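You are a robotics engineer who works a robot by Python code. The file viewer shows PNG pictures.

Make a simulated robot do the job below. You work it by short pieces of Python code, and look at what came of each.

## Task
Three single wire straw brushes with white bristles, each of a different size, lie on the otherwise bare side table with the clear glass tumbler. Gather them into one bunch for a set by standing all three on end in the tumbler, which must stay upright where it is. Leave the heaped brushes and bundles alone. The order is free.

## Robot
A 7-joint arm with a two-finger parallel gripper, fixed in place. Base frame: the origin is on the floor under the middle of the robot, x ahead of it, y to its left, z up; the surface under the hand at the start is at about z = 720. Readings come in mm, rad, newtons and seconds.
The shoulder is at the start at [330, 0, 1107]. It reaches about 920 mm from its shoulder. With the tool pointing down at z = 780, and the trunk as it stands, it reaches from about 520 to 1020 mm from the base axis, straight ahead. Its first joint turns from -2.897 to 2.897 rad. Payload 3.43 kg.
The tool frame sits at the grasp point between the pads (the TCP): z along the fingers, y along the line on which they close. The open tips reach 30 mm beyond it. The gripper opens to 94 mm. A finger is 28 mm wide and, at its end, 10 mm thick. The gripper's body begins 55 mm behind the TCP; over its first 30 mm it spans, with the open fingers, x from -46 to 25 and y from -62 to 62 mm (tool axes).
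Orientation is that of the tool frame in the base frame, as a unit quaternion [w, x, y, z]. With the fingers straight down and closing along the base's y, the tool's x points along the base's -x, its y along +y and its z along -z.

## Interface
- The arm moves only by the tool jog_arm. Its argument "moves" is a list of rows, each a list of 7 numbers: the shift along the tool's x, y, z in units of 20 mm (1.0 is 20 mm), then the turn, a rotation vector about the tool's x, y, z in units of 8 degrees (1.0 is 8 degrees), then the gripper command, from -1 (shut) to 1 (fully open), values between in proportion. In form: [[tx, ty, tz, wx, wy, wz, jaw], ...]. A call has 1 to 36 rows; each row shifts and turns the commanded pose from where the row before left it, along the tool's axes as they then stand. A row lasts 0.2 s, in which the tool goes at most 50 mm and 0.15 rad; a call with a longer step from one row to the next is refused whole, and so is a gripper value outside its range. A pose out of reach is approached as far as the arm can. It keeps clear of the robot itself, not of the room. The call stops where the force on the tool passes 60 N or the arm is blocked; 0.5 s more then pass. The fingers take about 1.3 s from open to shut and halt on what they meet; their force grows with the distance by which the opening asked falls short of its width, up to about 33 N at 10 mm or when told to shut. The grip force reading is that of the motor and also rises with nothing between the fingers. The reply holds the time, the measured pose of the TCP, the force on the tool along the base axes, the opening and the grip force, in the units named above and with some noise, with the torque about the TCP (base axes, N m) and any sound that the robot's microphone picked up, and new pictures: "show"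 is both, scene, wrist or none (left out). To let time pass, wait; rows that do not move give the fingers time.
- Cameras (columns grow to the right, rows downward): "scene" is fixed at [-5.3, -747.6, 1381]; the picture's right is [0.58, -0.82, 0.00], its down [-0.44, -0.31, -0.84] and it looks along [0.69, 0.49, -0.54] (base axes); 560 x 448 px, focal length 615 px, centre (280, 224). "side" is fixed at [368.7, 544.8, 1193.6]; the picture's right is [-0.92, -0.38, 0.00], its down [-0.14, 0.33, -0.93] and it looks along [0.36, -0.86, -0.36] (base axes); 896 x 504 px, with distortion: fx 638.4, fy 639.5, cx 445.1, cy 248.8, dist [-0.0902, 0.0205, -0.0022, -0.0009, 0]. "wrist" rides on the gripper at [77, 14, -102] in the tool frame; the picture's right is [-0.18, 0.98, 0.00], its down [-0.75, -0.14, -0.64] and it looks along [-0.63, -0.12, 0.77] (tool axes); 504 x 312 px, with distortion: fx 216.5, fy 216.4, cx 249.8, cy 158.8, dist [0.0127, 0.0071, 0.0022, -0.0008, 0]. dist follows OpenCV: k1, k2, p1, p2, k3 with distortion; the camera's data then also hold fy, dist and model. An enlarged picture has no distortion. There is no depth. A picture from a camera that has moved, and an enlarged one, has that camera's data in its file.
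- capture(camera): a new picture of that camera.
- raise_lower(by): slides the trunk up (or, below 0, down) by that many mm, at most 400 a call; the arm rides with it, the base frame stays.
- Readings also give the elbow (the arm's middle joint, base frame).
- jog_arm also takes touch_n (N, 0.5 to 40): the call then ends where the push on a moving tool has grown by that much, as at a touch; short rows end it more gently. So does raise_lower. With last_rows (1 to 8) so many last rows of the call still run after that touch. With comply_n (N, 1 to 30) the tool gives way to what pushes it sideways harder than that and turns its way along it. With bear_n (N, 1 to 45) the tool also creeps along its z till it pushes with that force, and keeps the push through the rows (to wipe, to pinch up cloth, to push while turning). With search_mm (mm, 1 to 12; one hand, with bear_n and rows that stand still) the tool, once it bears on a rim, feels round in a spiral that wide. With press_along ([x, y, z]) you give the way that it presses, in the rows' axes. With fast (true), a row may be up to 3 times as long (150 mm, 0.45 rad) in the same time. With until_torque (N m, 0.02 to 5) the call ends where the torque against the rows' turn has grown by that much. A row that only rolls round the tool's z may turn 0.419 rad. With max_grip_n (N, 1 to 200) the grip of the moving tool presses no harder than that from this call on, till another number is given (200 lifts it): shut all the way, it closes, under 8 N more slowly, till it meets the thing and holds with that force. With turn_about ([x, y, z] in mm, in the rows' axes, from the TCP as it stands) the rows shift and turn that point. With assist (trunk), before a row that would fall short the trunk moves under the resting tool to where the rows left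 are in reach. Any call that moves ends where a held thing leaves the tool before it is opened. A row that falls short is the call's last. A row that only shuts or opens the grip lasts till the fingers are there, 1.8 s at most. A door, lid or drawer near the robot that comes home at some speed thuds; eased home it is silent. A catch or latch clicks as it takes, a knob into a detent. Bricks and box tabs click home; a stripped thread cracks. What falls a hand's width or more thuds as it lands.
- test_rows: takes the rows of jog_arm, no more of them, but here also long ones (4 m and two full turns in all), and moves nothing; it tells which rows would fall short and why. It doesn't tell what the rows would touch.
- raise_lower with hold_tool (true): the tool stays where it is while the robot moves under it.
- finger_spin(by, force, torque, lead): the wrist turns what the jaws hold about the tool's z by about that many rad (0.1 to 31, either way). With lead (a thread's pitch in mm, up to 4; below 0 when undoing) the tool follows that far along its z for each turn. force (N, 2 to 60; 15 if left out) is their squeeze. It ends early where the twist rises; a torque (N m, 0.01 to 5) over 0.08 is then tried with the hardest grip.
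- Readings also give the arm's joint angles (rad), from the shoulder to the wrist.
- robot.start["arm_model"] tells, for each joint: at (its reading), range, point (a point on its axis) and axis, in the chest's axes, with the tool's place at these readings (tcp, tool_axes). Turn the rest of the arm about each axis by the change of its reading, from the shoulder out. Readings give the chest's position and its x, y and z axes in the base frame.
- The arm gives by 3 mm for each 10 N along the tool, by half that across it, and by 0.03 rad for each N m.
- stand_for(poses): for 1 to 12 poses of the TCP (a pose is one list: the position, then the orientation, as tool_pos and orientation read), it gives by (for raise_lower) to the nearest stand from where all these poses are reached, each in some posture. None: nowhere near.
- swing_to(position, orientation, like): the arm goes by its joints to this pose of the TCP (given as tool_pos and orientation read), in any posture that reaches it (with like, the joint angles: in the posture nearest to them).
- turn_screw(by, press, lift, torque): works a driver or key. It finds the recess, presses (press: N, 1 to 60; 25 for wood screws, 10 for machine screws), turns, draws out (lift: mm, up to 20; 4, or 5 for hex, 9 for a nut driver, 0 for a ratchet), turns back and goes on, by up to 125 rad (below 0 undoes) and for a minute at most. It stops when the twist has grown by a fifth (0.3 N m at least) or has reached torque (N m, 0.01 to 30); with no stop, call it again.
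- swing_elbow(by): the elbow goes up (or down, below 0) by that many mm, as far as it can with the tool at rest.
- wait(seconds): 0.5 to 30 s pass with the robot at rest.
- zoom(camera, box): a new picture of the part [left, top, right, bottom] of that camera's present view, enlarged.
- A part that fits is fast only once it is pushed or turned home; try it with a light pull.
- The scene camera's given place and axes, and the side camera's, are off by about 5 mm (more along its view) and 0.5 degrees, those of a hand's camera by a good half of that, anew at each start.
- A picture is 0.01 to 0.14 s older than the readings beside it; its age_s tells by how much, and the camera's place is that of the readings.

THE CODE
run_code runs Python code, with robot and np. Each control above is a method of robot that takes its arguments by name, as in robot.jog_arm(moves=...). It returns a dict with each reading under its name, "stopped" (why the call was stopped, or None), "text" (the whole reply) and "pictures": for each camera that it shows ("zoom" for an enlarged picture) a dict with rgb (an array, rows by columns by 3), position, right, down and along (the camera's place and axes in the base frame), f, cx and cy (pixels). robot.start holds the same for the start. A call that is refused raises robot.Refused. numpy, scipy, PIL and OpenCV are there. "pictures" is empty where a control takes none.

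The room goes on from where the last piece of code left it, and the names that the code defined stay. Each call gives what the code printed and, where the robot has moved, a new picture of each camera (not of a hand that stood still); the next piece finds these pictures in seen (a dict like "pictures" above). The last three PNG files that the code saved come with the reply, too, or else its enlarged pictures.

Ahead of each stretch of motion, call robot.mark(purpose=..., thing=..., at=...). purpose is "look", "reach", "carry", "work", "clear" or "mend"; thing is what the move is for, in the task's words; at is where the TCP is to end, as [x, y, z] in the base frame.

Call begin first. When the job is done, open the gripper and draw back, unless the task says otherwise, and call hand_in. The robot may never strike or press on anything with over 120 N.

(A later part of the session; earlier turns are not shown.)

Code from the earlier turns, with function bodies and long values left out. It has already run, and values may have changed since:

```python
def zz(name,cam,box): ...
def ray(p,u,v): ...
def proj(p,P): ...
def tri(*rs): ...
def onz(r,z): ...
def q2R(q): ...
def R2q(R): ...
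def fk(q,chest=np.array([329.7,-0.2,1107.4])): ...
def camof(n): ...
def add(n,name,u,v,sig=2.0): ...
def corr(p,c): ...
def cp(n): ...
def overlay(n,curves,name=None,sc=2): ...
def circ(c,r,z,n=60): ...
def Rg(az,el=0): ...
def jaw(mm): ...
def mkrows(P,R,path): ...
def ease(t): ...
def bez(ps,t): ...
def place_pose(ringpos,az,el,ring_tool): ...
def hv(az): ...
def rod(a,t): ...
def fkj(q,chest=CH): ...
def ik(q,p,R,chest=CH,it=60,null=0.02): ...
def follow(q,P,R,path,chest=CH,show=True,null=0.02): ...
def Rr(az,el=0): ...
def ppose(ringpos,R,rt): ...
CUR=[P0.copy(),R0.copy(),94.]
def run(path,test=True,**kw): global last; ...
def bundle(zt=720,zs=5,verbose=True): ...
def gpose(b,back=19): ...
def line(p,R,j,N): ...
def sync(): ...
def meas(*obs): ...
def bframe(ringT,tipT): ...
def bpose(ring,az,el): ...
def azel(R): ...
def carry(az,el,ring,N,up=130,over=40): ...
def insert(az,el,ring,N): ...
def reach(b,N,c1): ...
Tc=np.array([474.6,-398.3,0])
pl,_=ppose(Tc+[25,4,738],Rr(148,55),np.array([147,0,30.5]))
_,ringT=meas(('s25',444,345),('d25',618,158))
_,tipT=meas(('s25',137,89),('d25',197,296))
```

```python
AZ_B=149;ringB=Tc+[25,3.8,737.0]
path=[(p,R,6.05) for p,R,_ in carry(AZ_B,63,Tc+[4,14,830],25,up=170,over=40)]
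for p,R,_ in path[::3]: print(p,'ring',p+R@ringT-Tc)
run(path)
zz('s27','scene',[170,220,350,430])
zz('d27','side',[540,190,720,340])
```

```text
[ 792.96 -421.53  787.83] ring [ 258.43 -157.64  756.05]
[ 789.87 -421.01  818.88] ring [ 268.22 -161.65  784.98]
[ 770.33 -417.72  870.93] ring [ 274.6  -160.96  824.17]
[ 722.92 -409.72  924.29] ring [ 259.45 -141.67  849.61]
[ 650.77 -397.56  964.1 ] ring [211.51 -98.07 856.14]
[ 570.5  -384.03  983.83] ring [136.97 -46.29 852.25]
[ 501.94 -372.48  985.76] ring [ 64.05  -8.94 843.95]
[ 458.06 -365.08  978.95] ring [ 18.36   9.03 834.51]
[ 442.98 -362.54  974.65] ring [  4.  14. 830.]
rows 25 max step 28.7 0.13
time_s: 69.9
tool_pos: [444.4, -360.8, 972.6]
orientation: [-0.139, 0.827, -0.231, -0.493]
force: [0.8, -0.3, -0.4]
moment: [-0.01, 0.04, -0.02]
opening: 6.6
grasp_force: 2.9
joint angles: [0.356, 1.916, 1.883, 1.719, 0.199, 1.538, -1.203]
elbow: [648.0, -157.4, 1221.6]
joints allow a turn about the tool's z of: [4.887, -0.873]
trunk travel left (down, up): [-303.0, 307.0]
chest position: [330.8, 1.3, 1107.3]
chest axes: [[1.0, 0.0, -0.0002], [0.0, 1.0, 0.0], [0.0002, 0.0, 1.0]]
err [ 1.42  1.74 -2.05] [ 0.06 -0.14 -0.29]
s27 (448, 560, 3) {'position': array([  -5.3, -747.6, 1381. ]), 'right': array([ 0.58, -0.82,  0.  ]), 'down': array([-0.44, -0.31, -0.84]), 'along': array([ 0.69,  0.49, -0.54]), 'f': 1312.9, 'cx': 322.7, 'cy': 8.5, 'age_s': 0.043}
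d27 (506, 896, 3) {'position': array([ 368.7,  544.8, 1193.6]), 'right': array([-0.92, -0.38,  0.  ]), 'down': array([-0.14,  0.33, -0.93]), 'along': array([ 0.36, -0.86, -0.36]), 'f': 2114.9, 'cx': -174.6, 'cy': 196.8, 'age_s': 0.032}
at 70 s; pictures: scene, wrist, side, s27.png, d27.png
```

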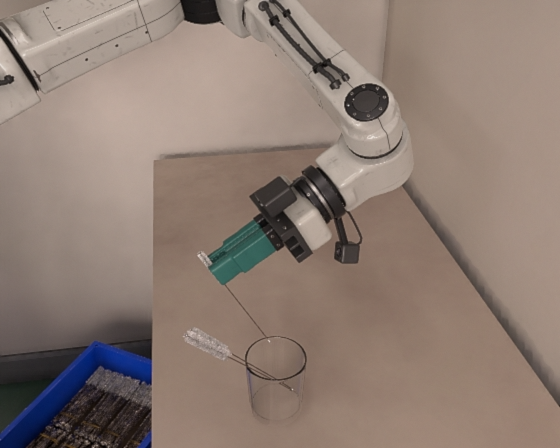

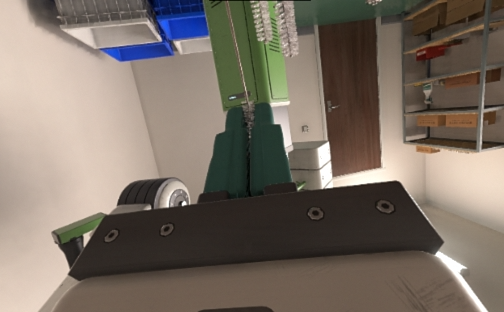

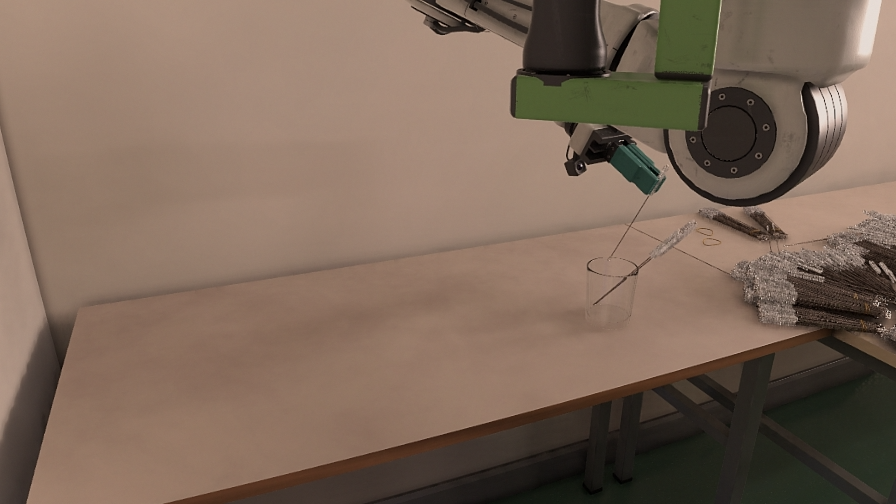

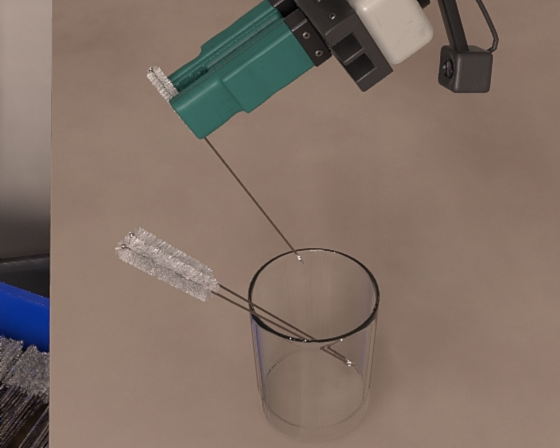

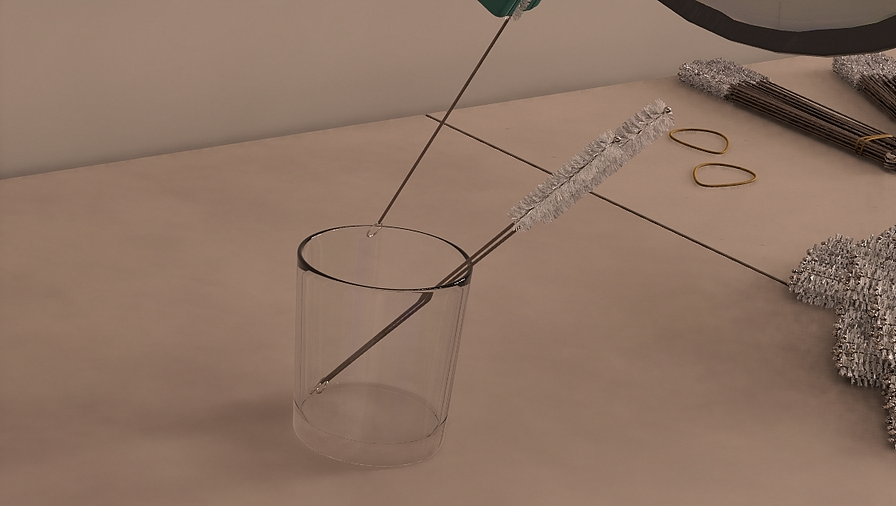

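```python
X,Xt=meas(('s27',300,258),('d27',374,230))
if np.linalg.norm(Xt-ringT)<5:
    ringT=(Xt+ringT)/2;BF=bframe(ringT,tipT)
    run(insert(AZ_B,57,ringB+[-0.3,-0.5,0.5],13))
    zz('s28','scene',[170,270,350,430])
    zz('d28','side',[540,205,720,340])
    zz('w28','wrist',[120,0,400,180])
```

```text
[ 479.33 -384.21  829.56] [0.1 0.1] tool [145.82   2.17  30.99]
rows 13 max step 11.3 0.015
time_s: 72.8
tool_pos: [450.4, -365.9, 875.3]
orientation: [-0.126, 0.851, -0.234, -0.453]
force: [-0.9, -0.2, -0.2]
moment: [0.01, -0.02, 0.02]
opening: 6.6
grasp_force: 2.9
joint angles: [0.405, 1.803, 2.011, 1.716, 0.384, 1.389, -1.143]
elbow: [654.0, -177.2, 1178.3]
joints allow a turn about the tool's z of: [4.712, -2.269]
trunk travel left (down, up): [-303.0, 307.0]
chest position: [329.6, -0.3, 1108.5]
chest axes: [[1.0, 0.0, -0.0002], [0.0, 1.0, 0.0001], [0.0002, -0.0001, 1.0]]
err [-0.9  -0.3  -1.04] [0.04 0.27 0.01]
s28 (448, 560, 3) {'position': array([  -5.3, -747.6, 1381. ]), 'right': array([ 0.58, -0.82,  0.  ]), 'down': array([-0.44, -0.31, -0.84]), 'along': array([ 0.69,  0.49, -0.54]), 'f': 1723.2, 'cx': 336.0, 'cy': -128.8, 'age_s': 0.032}
d28 (506, 896, 3) {'position': array([ 368.7,  544.8, 1193.6]), 'right': array([-0.92, -0.38,  0.  ]), 'down': array([-0.14,  0.33, -0.93]), 'along': array([ 0.36, -0.86, -0.36]), 'f': 2348.5, 'cx': -243.3, 'cy': 162.7, 'age_s': 0.021}
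w28 (313, 504, 3) {'position': array([ 554. , -444.3,  868.8]), 'right': array([-0.59, -0.79,  0.15]), 'down': array([0.17, 0.06, 0.98]), 'along': array([-0.79,  0.61,  0.1 ]), 'f': 377.4, 'cx': 234.1, 'cy': 275.5, 'age_s': 0.026}
at 73 s; pictures: scene, wrist, side, s28.png, d28.png, w28.png
```

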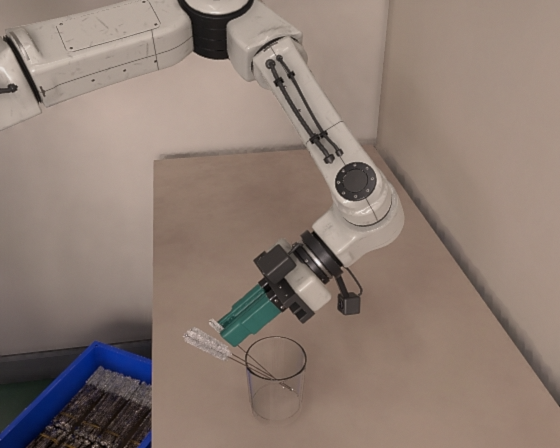

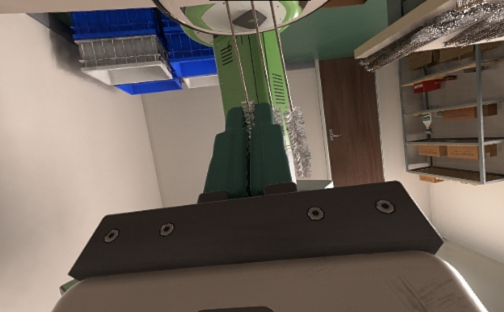

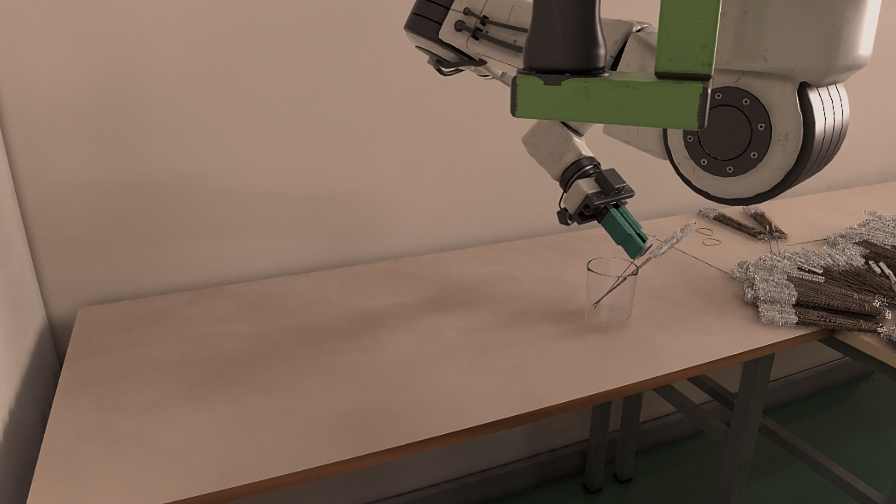

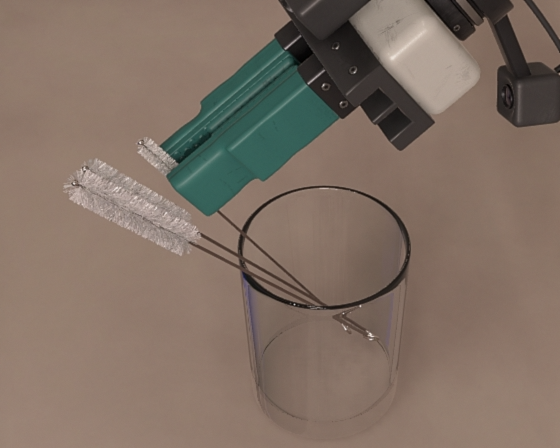

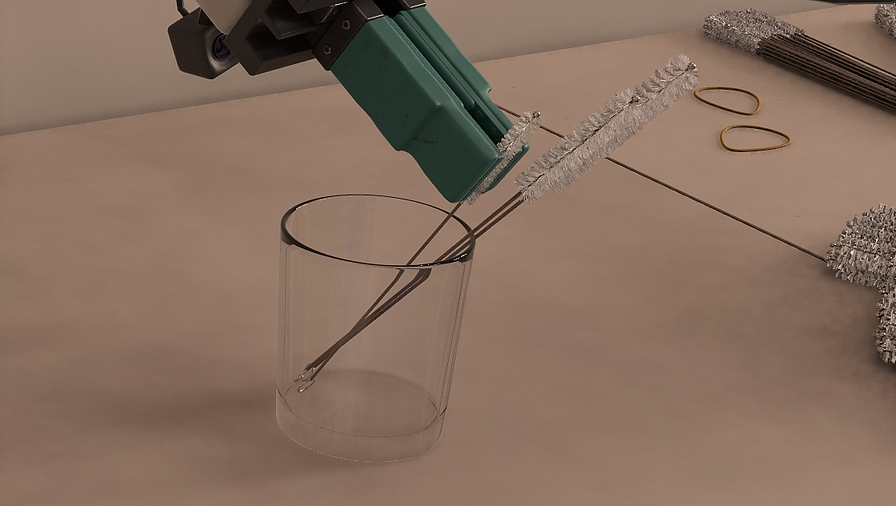

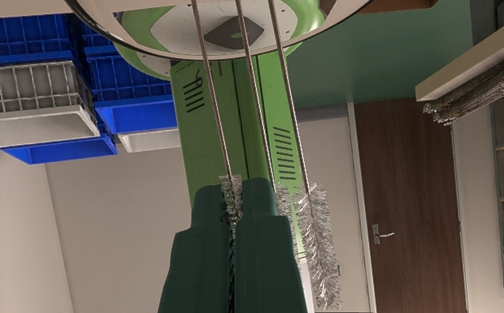

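```python
end=CUR[0]-CUR[1][:,2]*90+[0,0,80]
robot.mark(purpose='clear',thing='small straw brush',at=[float(v) for v in end])
run([(CUR[0],CUR[1],18)],test=False)
zz('s29','scene',[170,270,350,430])
zz('d29','side',[540,205,720,340])
```

```text
rows 1 max step 0.0 0.0
time_s: 73.5
tool_pos: [450.5, -366.0, 875.6]
orientation: [-0.126, 0.852, -0.235, -0.452]
force: [-0.6, -0.2, -0.4]
mean force: [-0.04, 0.37, -0.01]
moment: [0.01, 0.01, -0.01]
opening: 18.2
grasp_force: 0.2
joint angles: [0.403, 1.805, 2.009, 1.719, 0.386, 1.386, -1.143]
elbow: [651.1, -173.6, 1178.2]
joints allow a turn about the tool's z of: [4.712, -2.269]
trunk travel left (down, up): [-303.0, 307.0]
chest position: [329.6, -0.3, 1108.5]
chest axes: [[1.0, 0.0, -0.0002], [0.0, 1.0, 0.0001], [0.0002, -0.0001, 1.0]]
err [-0.8  -0.4  -0.74] [-0.06  0.14 -0.08]
s29 (448, 560, 3) {'position': array([  -5.3, -747.6, 1381. ]), 'right': array([ 0.58, -0.82,  0.  ]), 'down': array([-0.44, -0.31, -0.84]), 'along': array([ 0.69,  0.49, -0.54]), 'f': 1723.2, 'cx': 336.0, 'cy': -128.8, 'age_s': 0.017}
d29 (506, 896, 3) {'position': array([ 368.7,  544.8, 1193.6]), 'right': array([-0.92, -0.38,  0.  ]), 'down': array([-0.14,  0.33, -0.93]), 'along': array([ 0.36, -0.86, -0.36]), 'f': 2348.5, 'cx': -243.3, 'cy': 162.7, 'age_s': 0.04}
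at 74 s; pictures: scene, wrist, side, s29.png, d29.png
```

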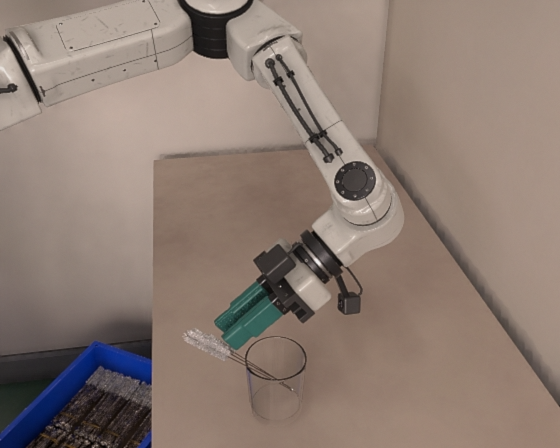

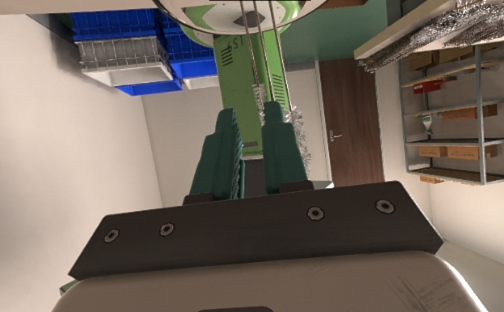

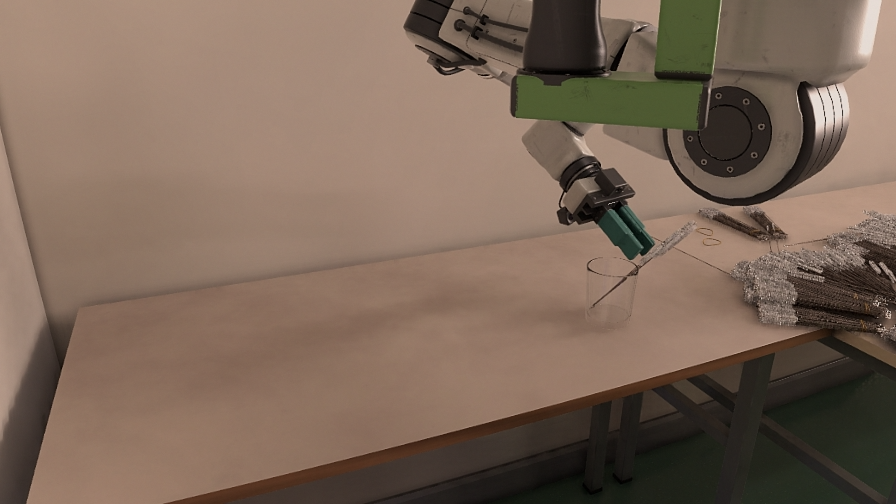

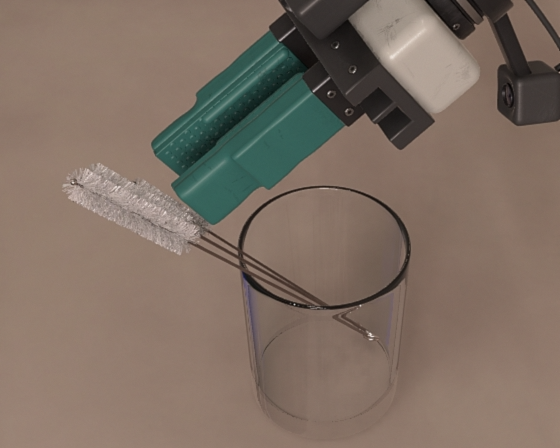

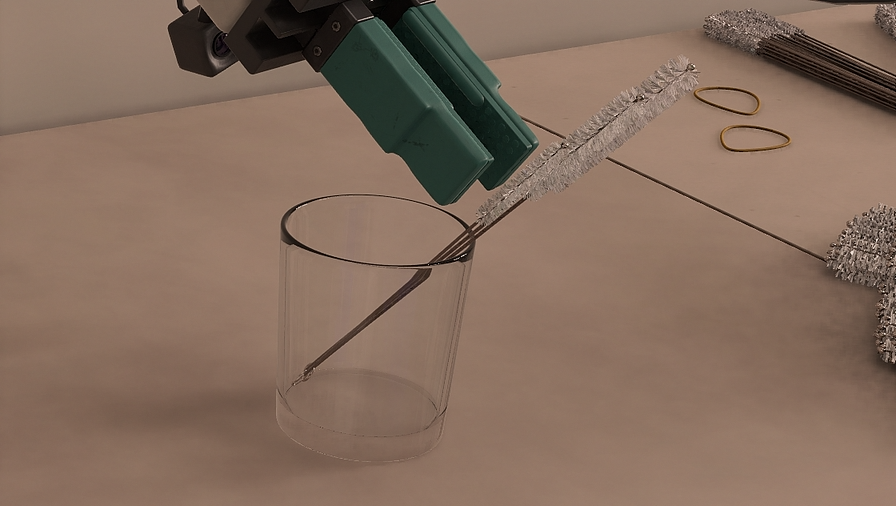

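```python
path=line(end,Rr(149,45),94,10)
path=[(p,R,18 if i<2 else 94) for i,(p,R,_) in enumerate(path)]
run(path)
zz('s30','scene',[175,315,320,428])
zz('d30','side',[560,212,720,335])
zz('d31','side',[570,280,650,330])
```

```text
rows 10 max step 22.2 0.028
time_s: 75.8
tool_pos: [515.8, -405.2, 1005.7]
orientation: [-0.103, 0.89, -0.248, -0.369]
force: [0.8, -0.3, 0.5]
moment: [0.03, 0.03, 0.01]
opening: 94.1
grasp_force: 0.0
joint angles: [0.342, 1.953, 1.765, 1.569, 0.431, 1.639, -1.25]
elbow: [643.7, -152.2, 1238.4]
joints allow a turn about the tool's z of: [4.712, -0.698]
trunk travel left (down, up): [-303.0, 307.0]
chest position: [330.0, -0.6, 1106.8]
chest axes: [[1.0, 0.0, -0.0001], [0.0, 1.0, 0.0001], [0.0001, -0.0001, 1.0]]
err [ 0.67 -1.25 -1.18] [ 0.04  0.03 -0.15]
s30 (448, 560, 3) {'position': array([  -5.3, -747.6, 1381. ]), 'right': array([ 0.58, -0.82,  0.  ]), 'down': array([-0.44, -0.31, -0.84]), 'along': array([ 0.69,  0.49, -0.54]), 'f': 2376.9, 'cx': 405.5, 'cy': -345.7, 'age_s': 0.022}
d30 (506, 896, 3) {'position': array([ 368.7,  544.8, 1193.6]), 'right': array([-0.92, -0.38,  0.  ]), 'down': array([-0.14,  0.33, -0.93]), 'along': array([ 0.36, -0.86, -0.36]), 'f': 2578.0, 'cx': -351.3, 'cy': 149.9, 'age_s': 0.044}
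d31 (506, 896, 3) {'position': array([ 368.7,  544.8, 1193.6]), 'right': array([-0.92, -0.38,  0.  ]), 'down': array([-0.14,  0.33, -0.93]), 'along': array([ 0.36, -0.86, -0.36]), 'f': 6348.2, 'cx': -1207.4, 'cy': -311.5, 'age_s': 0.044}
at 76 s; pictures: scene, wrist, side, s30.png, d30.png, d31.png
```

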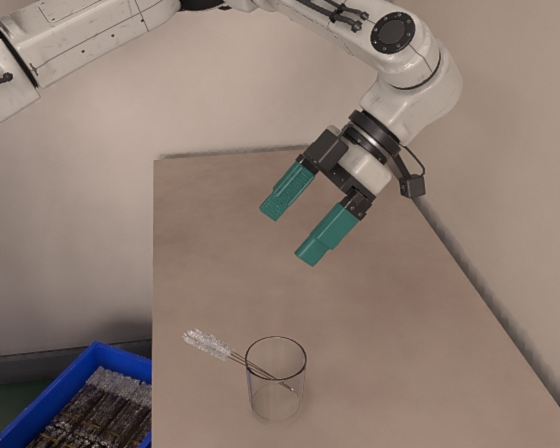

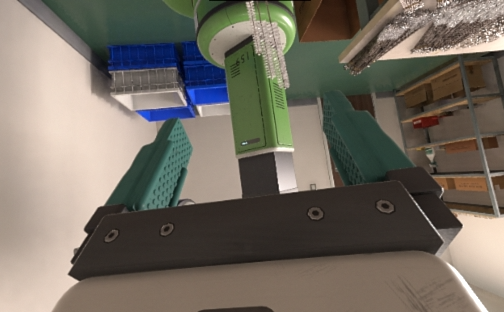

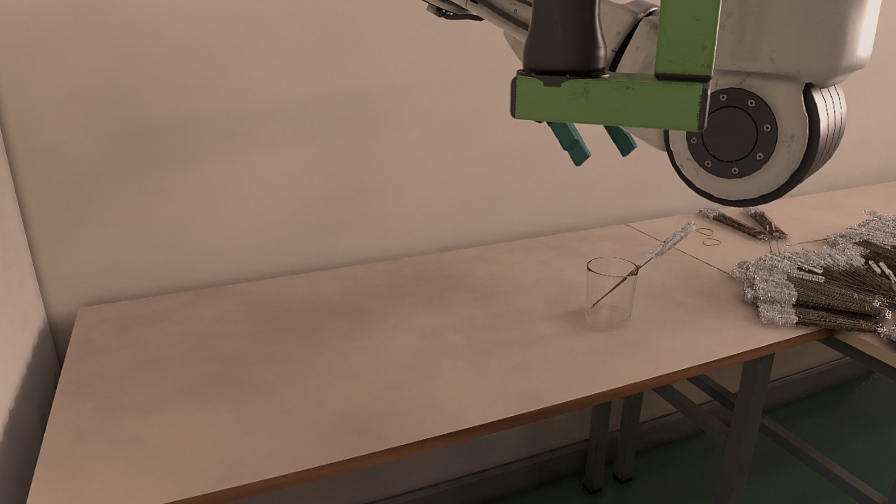

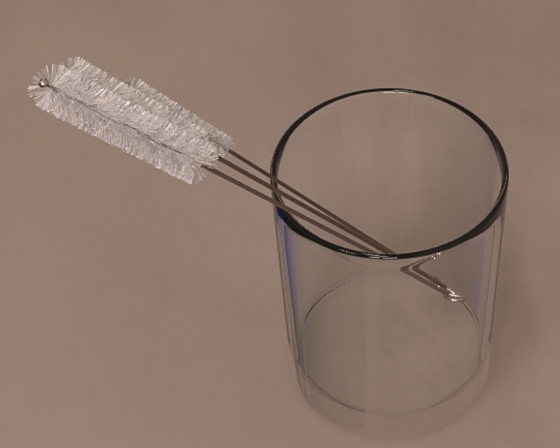

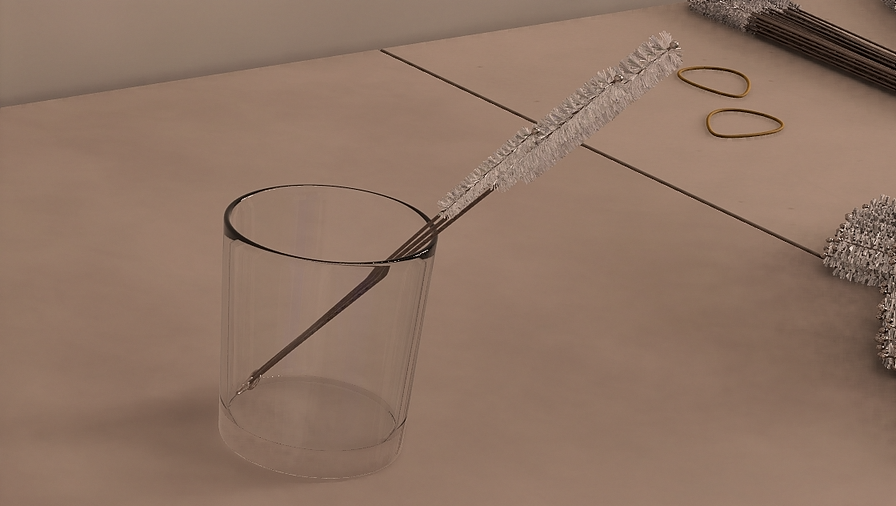

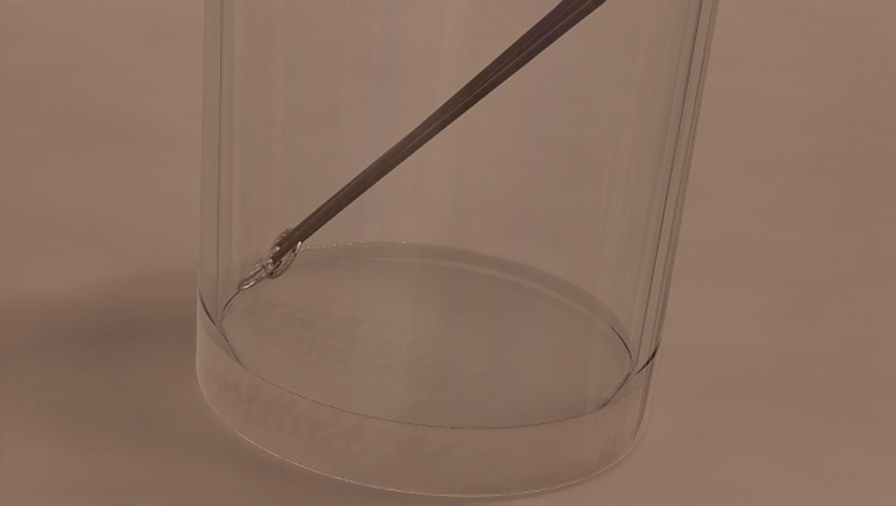

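Request:
hand_in()

```text
Handed in.
```

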